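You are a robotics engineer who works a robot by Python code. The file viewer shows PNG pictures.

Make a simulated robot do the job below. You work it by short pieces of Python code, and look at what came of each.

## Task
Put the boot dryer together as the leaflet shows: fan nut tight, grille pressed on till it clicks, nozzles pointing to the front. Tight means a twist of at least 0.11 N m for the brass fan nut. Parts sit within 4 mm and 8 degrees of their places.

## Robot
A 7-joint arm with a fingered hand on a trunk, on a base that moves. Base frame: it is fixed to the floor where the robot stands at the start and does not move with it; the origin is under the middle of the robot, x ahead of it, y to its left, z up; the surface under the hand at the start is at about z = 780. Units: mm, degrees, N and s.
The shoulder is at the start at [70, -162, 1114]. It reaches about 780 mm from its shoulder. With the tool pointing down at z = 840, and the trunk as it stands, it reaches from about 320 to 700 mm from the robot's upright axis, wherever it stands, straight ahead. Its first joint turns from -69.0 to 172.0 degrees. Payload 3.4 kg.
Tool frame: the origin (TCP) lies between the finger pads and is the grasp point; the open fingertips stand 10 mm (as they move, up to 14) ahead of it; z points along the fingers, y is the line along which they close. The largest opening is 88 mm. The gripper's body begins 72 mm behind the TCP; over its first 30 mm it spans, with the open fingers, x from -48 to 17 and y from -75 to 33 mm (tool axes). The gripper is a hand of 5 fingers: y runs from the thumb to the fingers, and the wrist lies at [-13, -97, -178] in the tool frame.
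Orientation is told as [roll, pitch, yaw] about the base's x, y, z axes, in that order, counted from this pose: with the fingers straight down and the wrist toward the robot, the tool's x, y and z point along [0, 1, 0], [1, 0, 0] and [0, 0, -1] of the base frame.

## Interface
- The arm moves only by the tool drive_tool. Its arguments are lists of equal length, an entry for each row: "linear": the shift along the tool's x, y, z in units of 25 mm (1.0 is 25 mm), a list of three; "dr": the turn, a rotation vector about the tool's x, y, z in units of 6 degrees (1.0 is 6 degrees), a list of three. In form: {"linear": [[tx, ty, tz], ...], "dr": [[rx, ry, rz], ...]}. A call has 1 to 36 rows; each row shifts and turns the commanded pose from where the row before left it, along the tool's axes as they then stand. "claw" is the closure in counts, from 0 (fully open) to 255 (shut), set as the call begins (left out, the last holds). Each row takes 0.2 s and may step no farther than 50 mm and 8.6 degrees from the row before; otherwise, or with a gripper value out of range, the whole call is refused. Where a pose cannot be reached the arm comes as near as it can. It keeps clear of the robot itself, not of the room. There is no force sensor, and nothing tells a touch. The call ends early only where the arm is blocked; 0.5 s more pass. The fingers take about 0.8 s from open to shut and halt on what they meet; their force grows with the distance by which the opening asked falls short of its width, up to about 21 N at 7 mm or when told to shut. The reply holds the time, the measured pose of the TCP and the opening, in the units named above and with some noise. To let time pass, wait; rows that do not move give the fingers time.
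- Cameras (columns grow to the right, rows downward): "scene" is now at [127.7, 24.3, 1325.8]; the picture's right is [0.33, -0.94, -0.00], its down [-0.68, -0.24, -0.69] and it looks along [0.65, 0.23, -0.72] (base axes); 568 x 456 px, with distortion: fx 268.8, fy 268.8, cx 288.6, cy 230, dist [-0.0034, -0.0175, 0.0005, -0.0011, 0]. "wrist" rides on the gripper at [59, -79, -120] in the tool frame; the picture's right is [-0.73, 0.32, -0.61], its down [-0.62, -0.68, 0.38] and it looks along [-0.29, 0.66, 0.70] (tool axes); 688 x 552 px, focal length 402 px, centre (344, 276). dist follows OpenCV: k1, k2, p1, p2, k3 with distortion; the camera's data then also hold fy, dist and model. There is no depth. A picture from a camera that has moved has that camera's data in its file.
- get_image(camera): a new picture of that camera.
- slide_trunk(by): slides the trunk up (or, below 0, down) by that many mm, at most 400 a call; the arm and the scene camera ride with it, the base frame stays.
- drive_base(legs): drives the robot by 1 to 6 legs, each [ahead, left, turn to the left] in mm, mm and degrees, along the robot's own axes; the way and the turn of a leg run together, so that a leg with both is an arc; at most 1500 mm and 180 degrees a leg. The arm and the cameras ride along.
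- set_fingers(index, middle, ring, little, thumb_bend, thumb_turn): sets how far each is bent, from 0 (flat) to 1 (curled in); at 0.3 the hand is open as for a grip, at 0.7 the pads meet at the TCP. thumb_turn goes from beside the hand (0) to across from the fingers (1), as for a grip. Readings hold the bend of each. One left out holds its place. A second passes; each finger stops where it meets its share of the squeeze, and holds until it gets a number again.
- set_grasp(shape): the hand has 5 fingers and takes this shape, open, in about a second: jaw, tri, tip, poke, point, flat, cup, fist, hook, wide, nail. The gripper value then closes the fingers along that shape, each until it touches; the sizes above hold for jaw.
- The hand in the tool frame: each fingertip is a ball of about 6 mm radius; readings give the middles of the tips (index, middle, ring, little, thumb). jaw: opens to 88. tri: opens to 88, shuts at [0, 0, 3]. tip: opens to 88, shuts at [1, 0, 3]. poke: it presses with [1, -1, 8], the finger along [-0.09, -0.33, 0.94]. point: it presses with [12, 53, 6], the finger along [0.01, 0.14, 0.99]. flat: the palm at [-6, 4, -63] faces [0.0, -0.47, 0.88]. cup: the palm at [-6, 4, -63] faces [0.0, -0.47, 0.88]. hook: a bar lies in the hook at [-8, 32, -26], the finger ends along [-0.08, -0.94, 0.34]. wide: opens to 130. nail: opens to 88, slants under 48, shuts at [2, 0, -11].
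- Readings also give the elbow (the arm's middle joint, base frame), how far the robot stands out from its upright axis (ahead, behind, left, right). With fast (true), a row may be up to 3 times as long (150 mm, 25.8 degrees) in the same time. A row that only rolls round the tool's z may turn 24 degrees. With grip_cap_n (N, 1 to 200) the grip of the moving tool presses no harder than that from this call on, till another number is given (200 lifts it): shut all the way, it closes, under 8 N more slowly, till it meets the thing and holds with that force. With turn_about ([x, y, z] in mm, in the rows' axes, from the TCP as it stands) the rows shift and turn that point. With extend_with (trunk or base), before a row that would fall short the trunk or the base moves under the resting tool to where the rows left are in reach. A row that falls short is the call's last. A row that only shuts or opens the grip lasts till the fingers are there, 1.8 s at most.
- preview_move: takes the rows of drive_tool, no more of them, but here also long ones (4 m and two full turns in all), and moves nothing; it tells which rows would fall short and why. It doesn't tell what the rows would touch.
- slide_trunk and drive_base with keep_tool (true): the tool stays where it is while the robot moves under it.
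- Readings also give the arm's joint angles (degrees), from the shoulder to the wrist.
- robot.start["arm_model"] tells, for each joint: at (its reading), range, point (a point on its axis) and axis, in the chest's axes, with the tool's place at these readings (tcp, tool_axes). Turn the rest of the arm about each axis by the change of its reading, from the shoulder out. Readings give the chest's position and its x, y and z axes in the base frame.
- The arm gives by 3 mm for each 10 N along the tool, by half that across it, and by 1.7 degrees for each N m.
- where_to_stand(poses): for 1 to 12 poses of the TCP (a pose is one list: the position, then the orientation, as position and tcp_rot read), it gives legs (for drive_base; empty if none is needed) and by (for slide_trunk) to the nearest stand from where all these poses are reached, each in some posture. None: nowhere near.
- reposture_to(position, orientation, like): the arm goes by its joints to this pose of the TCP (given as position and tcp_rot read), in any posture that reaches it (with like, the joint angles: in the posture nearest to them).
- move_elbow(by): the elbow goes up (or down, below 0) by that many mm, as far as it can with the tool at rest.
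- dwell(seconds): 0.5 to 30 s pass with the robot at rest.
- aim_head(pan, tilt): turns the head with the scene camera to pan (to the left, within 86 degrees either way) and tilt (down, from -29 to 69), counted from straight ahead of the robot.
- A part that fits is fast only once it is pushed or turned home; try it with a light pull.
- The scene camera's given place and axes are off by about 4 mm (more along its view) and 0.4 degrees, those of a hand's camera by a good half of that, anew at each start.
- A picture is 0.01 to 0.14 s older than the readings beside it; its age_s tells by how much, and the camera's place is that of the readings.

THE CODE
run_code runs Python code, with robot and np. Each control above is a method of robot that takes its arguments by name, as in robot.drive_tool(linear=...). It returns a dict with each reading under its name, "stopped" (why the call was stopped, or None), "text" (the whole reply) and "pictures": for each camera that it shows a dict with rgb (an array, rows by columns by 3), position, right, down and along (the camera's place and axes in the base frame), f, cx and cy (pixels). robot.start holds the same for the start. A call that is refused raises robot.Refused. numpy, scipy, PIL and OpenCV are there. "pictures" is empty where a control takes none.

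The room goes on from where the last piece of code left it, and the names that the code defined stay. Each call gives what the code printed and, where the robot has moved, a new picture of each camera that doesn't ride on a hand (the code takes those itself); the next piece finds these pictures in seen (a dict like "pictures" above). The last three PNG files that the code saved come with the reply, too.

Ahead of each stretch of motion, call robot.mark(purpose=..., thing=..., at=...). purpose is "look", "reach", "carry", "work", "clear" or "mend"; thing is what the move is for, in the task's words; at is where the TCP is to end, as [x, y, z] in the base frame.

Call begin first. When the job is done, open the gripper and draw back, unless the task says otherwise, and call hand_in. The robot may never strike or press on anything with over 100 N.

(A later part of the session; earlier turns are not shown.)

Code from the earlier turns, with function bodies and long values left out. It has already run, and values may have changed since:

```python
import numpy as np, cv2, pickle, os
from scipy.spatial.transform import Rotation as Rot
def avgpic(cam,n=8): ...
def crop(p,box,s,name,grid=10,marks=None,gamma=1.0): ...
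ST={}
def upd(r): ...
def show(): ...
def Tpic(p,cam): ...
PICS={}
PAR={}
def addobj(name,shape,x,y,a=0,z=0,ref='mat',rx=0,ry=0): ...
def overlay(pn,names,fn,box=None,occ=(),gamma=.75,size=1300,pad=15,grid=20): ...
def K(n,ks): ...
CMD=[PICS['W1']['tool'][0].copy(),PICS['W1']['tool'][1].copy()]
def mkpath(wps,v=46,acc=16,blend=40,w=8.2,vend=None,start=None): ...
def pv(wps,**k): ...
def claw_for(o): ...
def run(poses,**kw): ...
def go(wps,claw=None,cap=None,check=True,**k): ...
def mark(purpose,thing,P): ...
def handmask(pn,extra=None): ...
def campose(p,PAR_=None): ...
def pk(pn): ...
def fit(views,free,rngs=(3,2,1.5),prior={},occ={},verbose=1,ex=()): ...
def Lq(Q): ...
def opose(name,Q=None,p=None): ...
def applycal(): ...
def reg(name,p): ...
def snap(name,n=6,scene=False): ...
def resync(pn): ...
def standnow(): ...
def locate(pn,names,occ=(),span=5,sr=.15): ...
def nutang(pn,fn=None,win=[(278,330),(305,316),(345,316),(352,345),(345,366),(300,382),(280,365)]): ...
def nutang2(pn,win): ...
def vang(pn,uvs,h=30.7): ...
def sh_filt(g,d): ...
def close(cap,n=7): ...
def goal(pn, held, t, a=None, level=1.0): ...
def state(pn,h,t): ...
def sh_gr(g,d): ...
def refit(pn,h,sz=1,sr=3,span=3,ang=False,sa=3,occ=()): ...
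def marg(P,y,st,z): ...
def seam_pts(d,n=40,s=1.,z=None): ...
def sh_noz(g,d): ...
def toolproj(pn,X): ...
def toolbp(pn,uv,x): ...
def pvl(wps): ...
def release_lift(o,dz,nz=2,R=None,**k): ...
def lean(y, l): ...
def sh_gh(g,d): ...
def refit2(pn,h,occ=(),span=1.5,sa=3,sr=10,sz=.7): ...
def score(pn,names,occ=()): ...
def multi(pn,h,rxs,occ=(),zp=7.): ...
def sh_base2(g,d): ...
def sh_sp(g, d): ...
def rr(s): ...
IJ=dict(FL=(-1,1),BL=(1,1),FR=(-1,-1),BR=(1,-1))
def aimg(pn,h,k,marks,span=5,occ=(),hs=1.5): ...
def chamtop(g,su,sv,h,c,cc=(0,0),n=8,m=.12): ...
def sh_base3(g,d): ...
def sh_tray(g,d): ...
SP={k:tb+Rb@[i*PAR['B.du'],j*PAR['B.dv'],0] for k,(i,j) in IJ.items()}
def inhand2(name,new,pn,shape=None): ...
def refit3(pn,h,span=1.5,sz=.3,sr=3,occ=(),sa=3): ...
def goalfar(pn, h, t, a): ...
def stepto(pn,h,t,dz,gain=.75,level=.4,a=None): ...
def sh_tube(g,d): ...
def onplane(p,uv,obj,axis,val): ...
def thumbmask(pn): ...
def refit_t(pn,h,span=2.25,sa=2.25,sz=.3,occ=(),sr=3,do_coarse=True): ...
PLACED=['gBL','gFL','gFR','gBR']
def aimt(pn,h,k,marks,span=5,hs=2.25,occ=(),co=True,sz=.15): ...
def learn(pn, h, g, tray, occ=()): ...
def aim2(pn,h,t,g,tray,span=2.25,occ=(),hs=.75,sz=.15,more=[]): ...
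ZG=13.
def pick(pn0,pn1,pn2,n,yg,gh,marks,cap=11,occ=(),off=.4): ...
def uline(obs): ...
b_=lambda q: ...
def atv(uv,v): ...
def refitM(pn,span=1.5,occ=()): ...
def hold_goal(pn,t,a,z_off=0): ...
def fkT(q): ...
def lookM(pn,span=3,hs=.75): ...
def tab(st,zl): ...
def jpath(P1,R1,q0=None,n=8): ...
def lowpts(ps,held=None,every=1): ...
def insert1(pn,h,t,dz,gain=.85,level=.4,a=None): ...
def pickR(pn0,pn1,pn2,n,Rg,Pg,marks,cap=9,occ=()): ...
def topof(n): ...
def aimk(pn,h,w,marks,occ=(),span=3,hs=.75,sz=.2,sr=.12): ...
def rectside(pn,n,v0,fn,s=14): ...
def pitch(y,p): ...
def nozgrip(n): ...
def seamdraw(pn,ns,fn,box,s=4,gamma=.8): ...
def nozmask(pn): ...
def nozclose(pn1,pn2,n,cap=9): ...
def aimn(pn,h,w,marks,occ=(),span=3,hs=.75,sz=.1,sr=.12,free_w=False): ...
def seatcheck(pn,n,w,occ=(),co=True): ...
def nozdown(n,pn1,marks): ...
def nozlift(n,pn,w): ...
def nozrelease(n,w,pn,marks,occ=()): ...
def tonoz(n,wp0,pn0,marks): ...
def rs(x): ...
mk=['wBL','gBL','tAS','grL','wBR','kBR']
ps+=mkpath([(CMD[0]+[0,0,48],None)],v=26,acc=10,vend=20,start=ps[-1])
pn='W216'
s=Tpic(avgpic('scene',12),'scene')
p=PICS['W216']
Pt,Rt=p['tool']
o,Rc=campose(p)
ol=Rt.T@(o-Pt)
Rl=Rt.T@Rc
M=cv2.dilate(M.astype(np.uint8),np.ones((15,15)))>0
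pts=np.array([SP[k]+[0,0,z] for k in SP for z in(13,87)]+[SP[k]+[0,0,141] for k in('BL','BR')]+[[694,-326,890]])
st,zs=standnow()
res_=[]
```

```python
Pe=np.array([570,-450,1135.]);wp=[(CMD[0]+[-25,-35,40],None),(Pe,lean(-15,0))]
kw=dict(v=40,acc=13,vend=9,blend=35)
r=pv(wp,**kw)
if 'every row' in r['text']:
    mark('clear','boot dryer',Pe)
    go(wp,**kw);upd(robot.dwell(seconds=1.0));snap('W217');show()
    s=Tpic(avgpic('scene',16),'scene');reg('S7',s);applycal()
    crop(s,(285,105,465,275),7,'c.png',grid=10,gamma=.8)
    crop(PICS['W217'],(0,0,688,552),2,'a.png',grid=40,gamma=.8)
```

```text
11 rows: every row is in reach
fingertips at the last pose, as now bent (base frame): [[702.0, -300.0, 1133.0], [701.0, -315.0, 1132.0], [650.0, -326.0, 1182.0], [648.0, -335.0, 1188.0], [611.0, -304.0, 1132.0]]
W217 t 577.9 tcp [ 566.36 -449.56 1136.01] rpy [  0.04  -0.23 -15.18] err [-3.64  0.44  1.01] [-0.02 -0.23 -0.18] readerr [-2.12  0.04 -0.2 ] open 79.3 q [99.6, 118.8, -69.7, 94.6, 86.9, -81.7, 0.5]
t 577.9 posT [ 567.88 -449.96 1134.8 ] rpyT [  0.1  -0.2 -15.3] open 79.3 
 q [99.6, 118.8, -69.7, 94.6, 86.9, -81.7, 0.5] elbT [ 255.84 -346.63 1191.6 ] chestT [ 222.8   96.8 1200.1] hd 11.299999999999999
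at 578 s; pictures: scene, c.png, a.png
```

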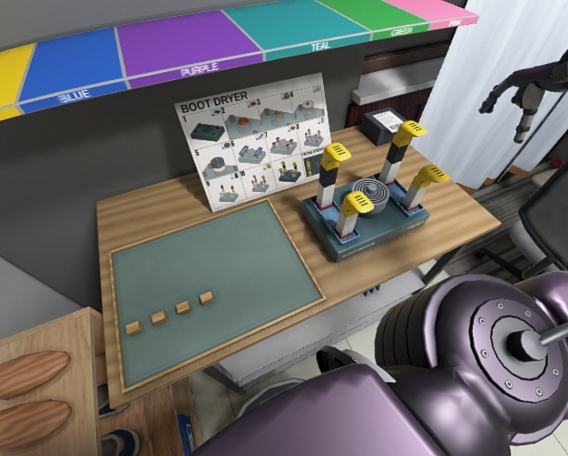

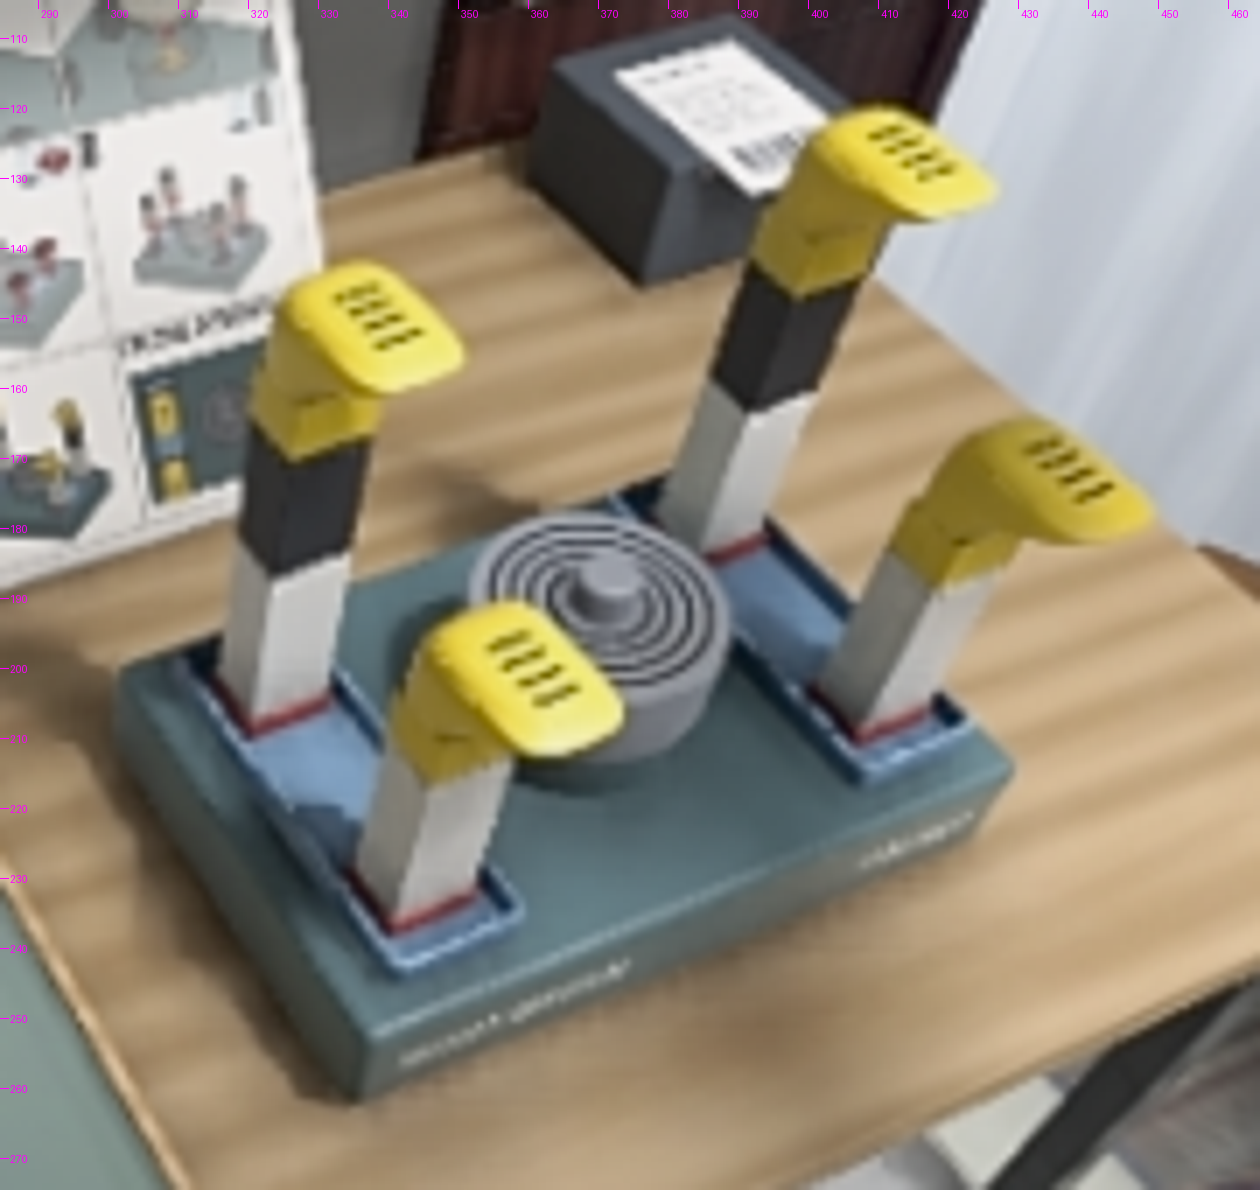

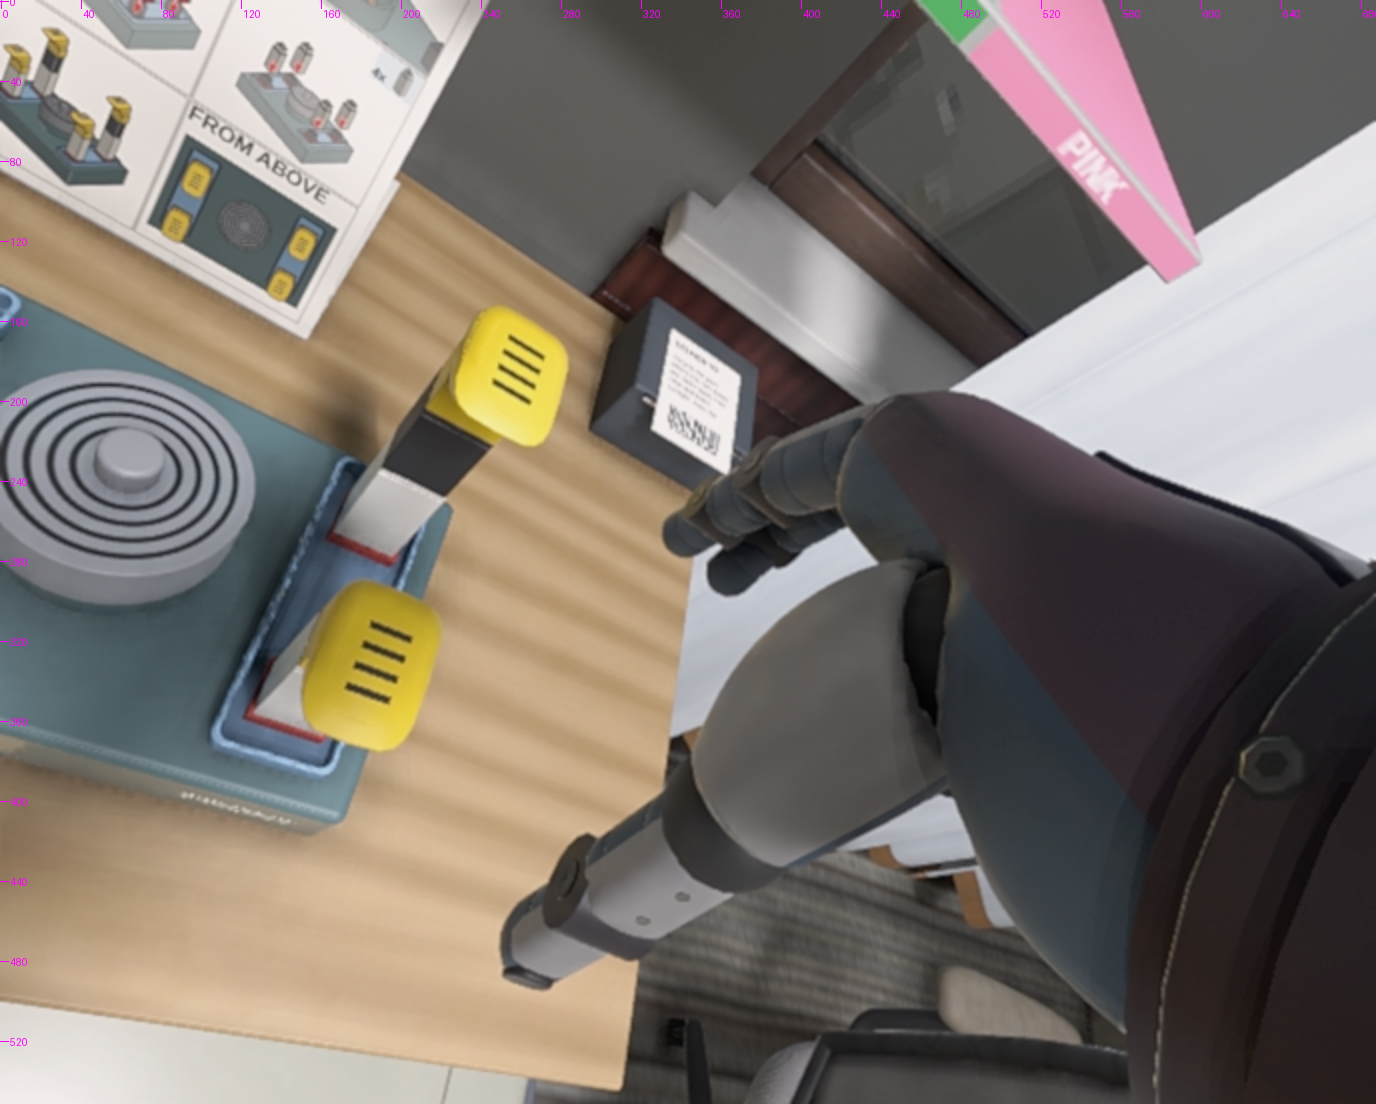

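```python
cols=['wFL','wFR','wBL','wBR','kBL','kBR','nFL','nFR','nBL','nBR']
locate_names=['gFR','gBR','tBS','grL','wBR','kBR'];handmask('W217');locate('W217',locate_names,occ=['nFR','nBR','wFR'],span=4)
views={'S7':cols+['grS','gFL','gFR','gBL','gBR'],'W217':['nFR','wFR','nBR','kBR','wBR','gFR','gBR','tBS','grL'],'W216':['nBL','kBL','wBL','nBR','kBR','wBR','gBL','grL'],'W197':['nFL','wFL','gFL','tAS'],'W188':['nFR','wFR','gFR','grL','tBS']}
free=sum([K(n,'x y z a rx ry') for n in cols if n[0]=='n'],[])+sum([K(n,'rx ry') for n in cols if n[0]!='n'],[])+sum([pk(v) for v in views],[])
pr={}
for v in views:pr.update({k:(PAR[k],(3 if v=='S7' else 1.) if k[-2]=='t' else (.4 if v=='S7' else .12)) for k in pk(v)})
for n in cols:
    pr.update({n+'.rx':(0,1.5),n+'.ry':(0,1.5)})
    if n[0]=='n':pr.update({n+'.x':(0,.7),n+'.y':(0,.7)})
fit(views,free,rngs=(2,1.5,1.2),prior=pr,verbose=0)
Rb_,tb_=opose('base')
for n in cols:
    k=n[1:];i,j=IJ[k];z=ZG+(0 if n[0]=='w' else 74 if n[0]=='k' or k[0]=='F' else 127.8)
    R,t_=opose(n);d=Rb_.T@(t_-tb_)-[i*PAR['B.du'],j*PAR['B.dv'],z]
    print(n,'off mm',d.round(1),'deg',Rot.from_matrix(Rb_.T@R).as_euler('xyz',degrees=True).round(1))
print(ST['opening'],ST['time'])
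```

```text
coarse W217 [ 1.25 -0.25 -1.  ] 6.04
 [W217] tx=0.14(0.5) ty=-1.65(0.5) tz=-1.84(0.3) rx=0.30 ry=-0.15 rz=-0.21
W217/gFR n64 0.52 | W217/gBR n70 0.72 | W217/tBS n37 0.28 | W217/grL n203 0.12 | W217/wBR n62 0.16 | W217/kBR n63 0.14
  tool-cmd [-3.46 -0.81 -1.06] rpy [  0.36  -0.3  -15.39]
wFL off mm [-0.4  0.1  0. ] deg [0.  0.2 1.4]
wFR off mm [-0.7  0.1  0. ] deg [ 0.4 -0.2  0.1]
wBL off mm [ 0.1 -0.2  0. ] deg [0.4 0.8 1.3]
wBR off mm [-0.1  0.3  0. ] deg [0.3 0.4 0.9]
kBL off mm [ 1.3 -0.7  0.3] deg [0.7 0.4 0.2]
kBR off mm [0.3 0.2 0.1] deg [ 0.5 -0.  -0.4]
nFL off mm [-0.5  0.4  1.1] deg [0.4 0.4 2. ]
nFR off mm [-1.3 -0.7  0.3] deg [ 0.7  0.2 -0.2]
nBL off mm [ 1.2 -1.1  1.2] deg [0.2 0.2 0.8]
nBR off mm [ 0.  -0.1  0.4] deg [ 0.8  0.4 -0.3]
79.3 577.9
at 578 s; pictures: none, as the robot has not moved
```

Request:
hand_in()

```text
Handed in.
```

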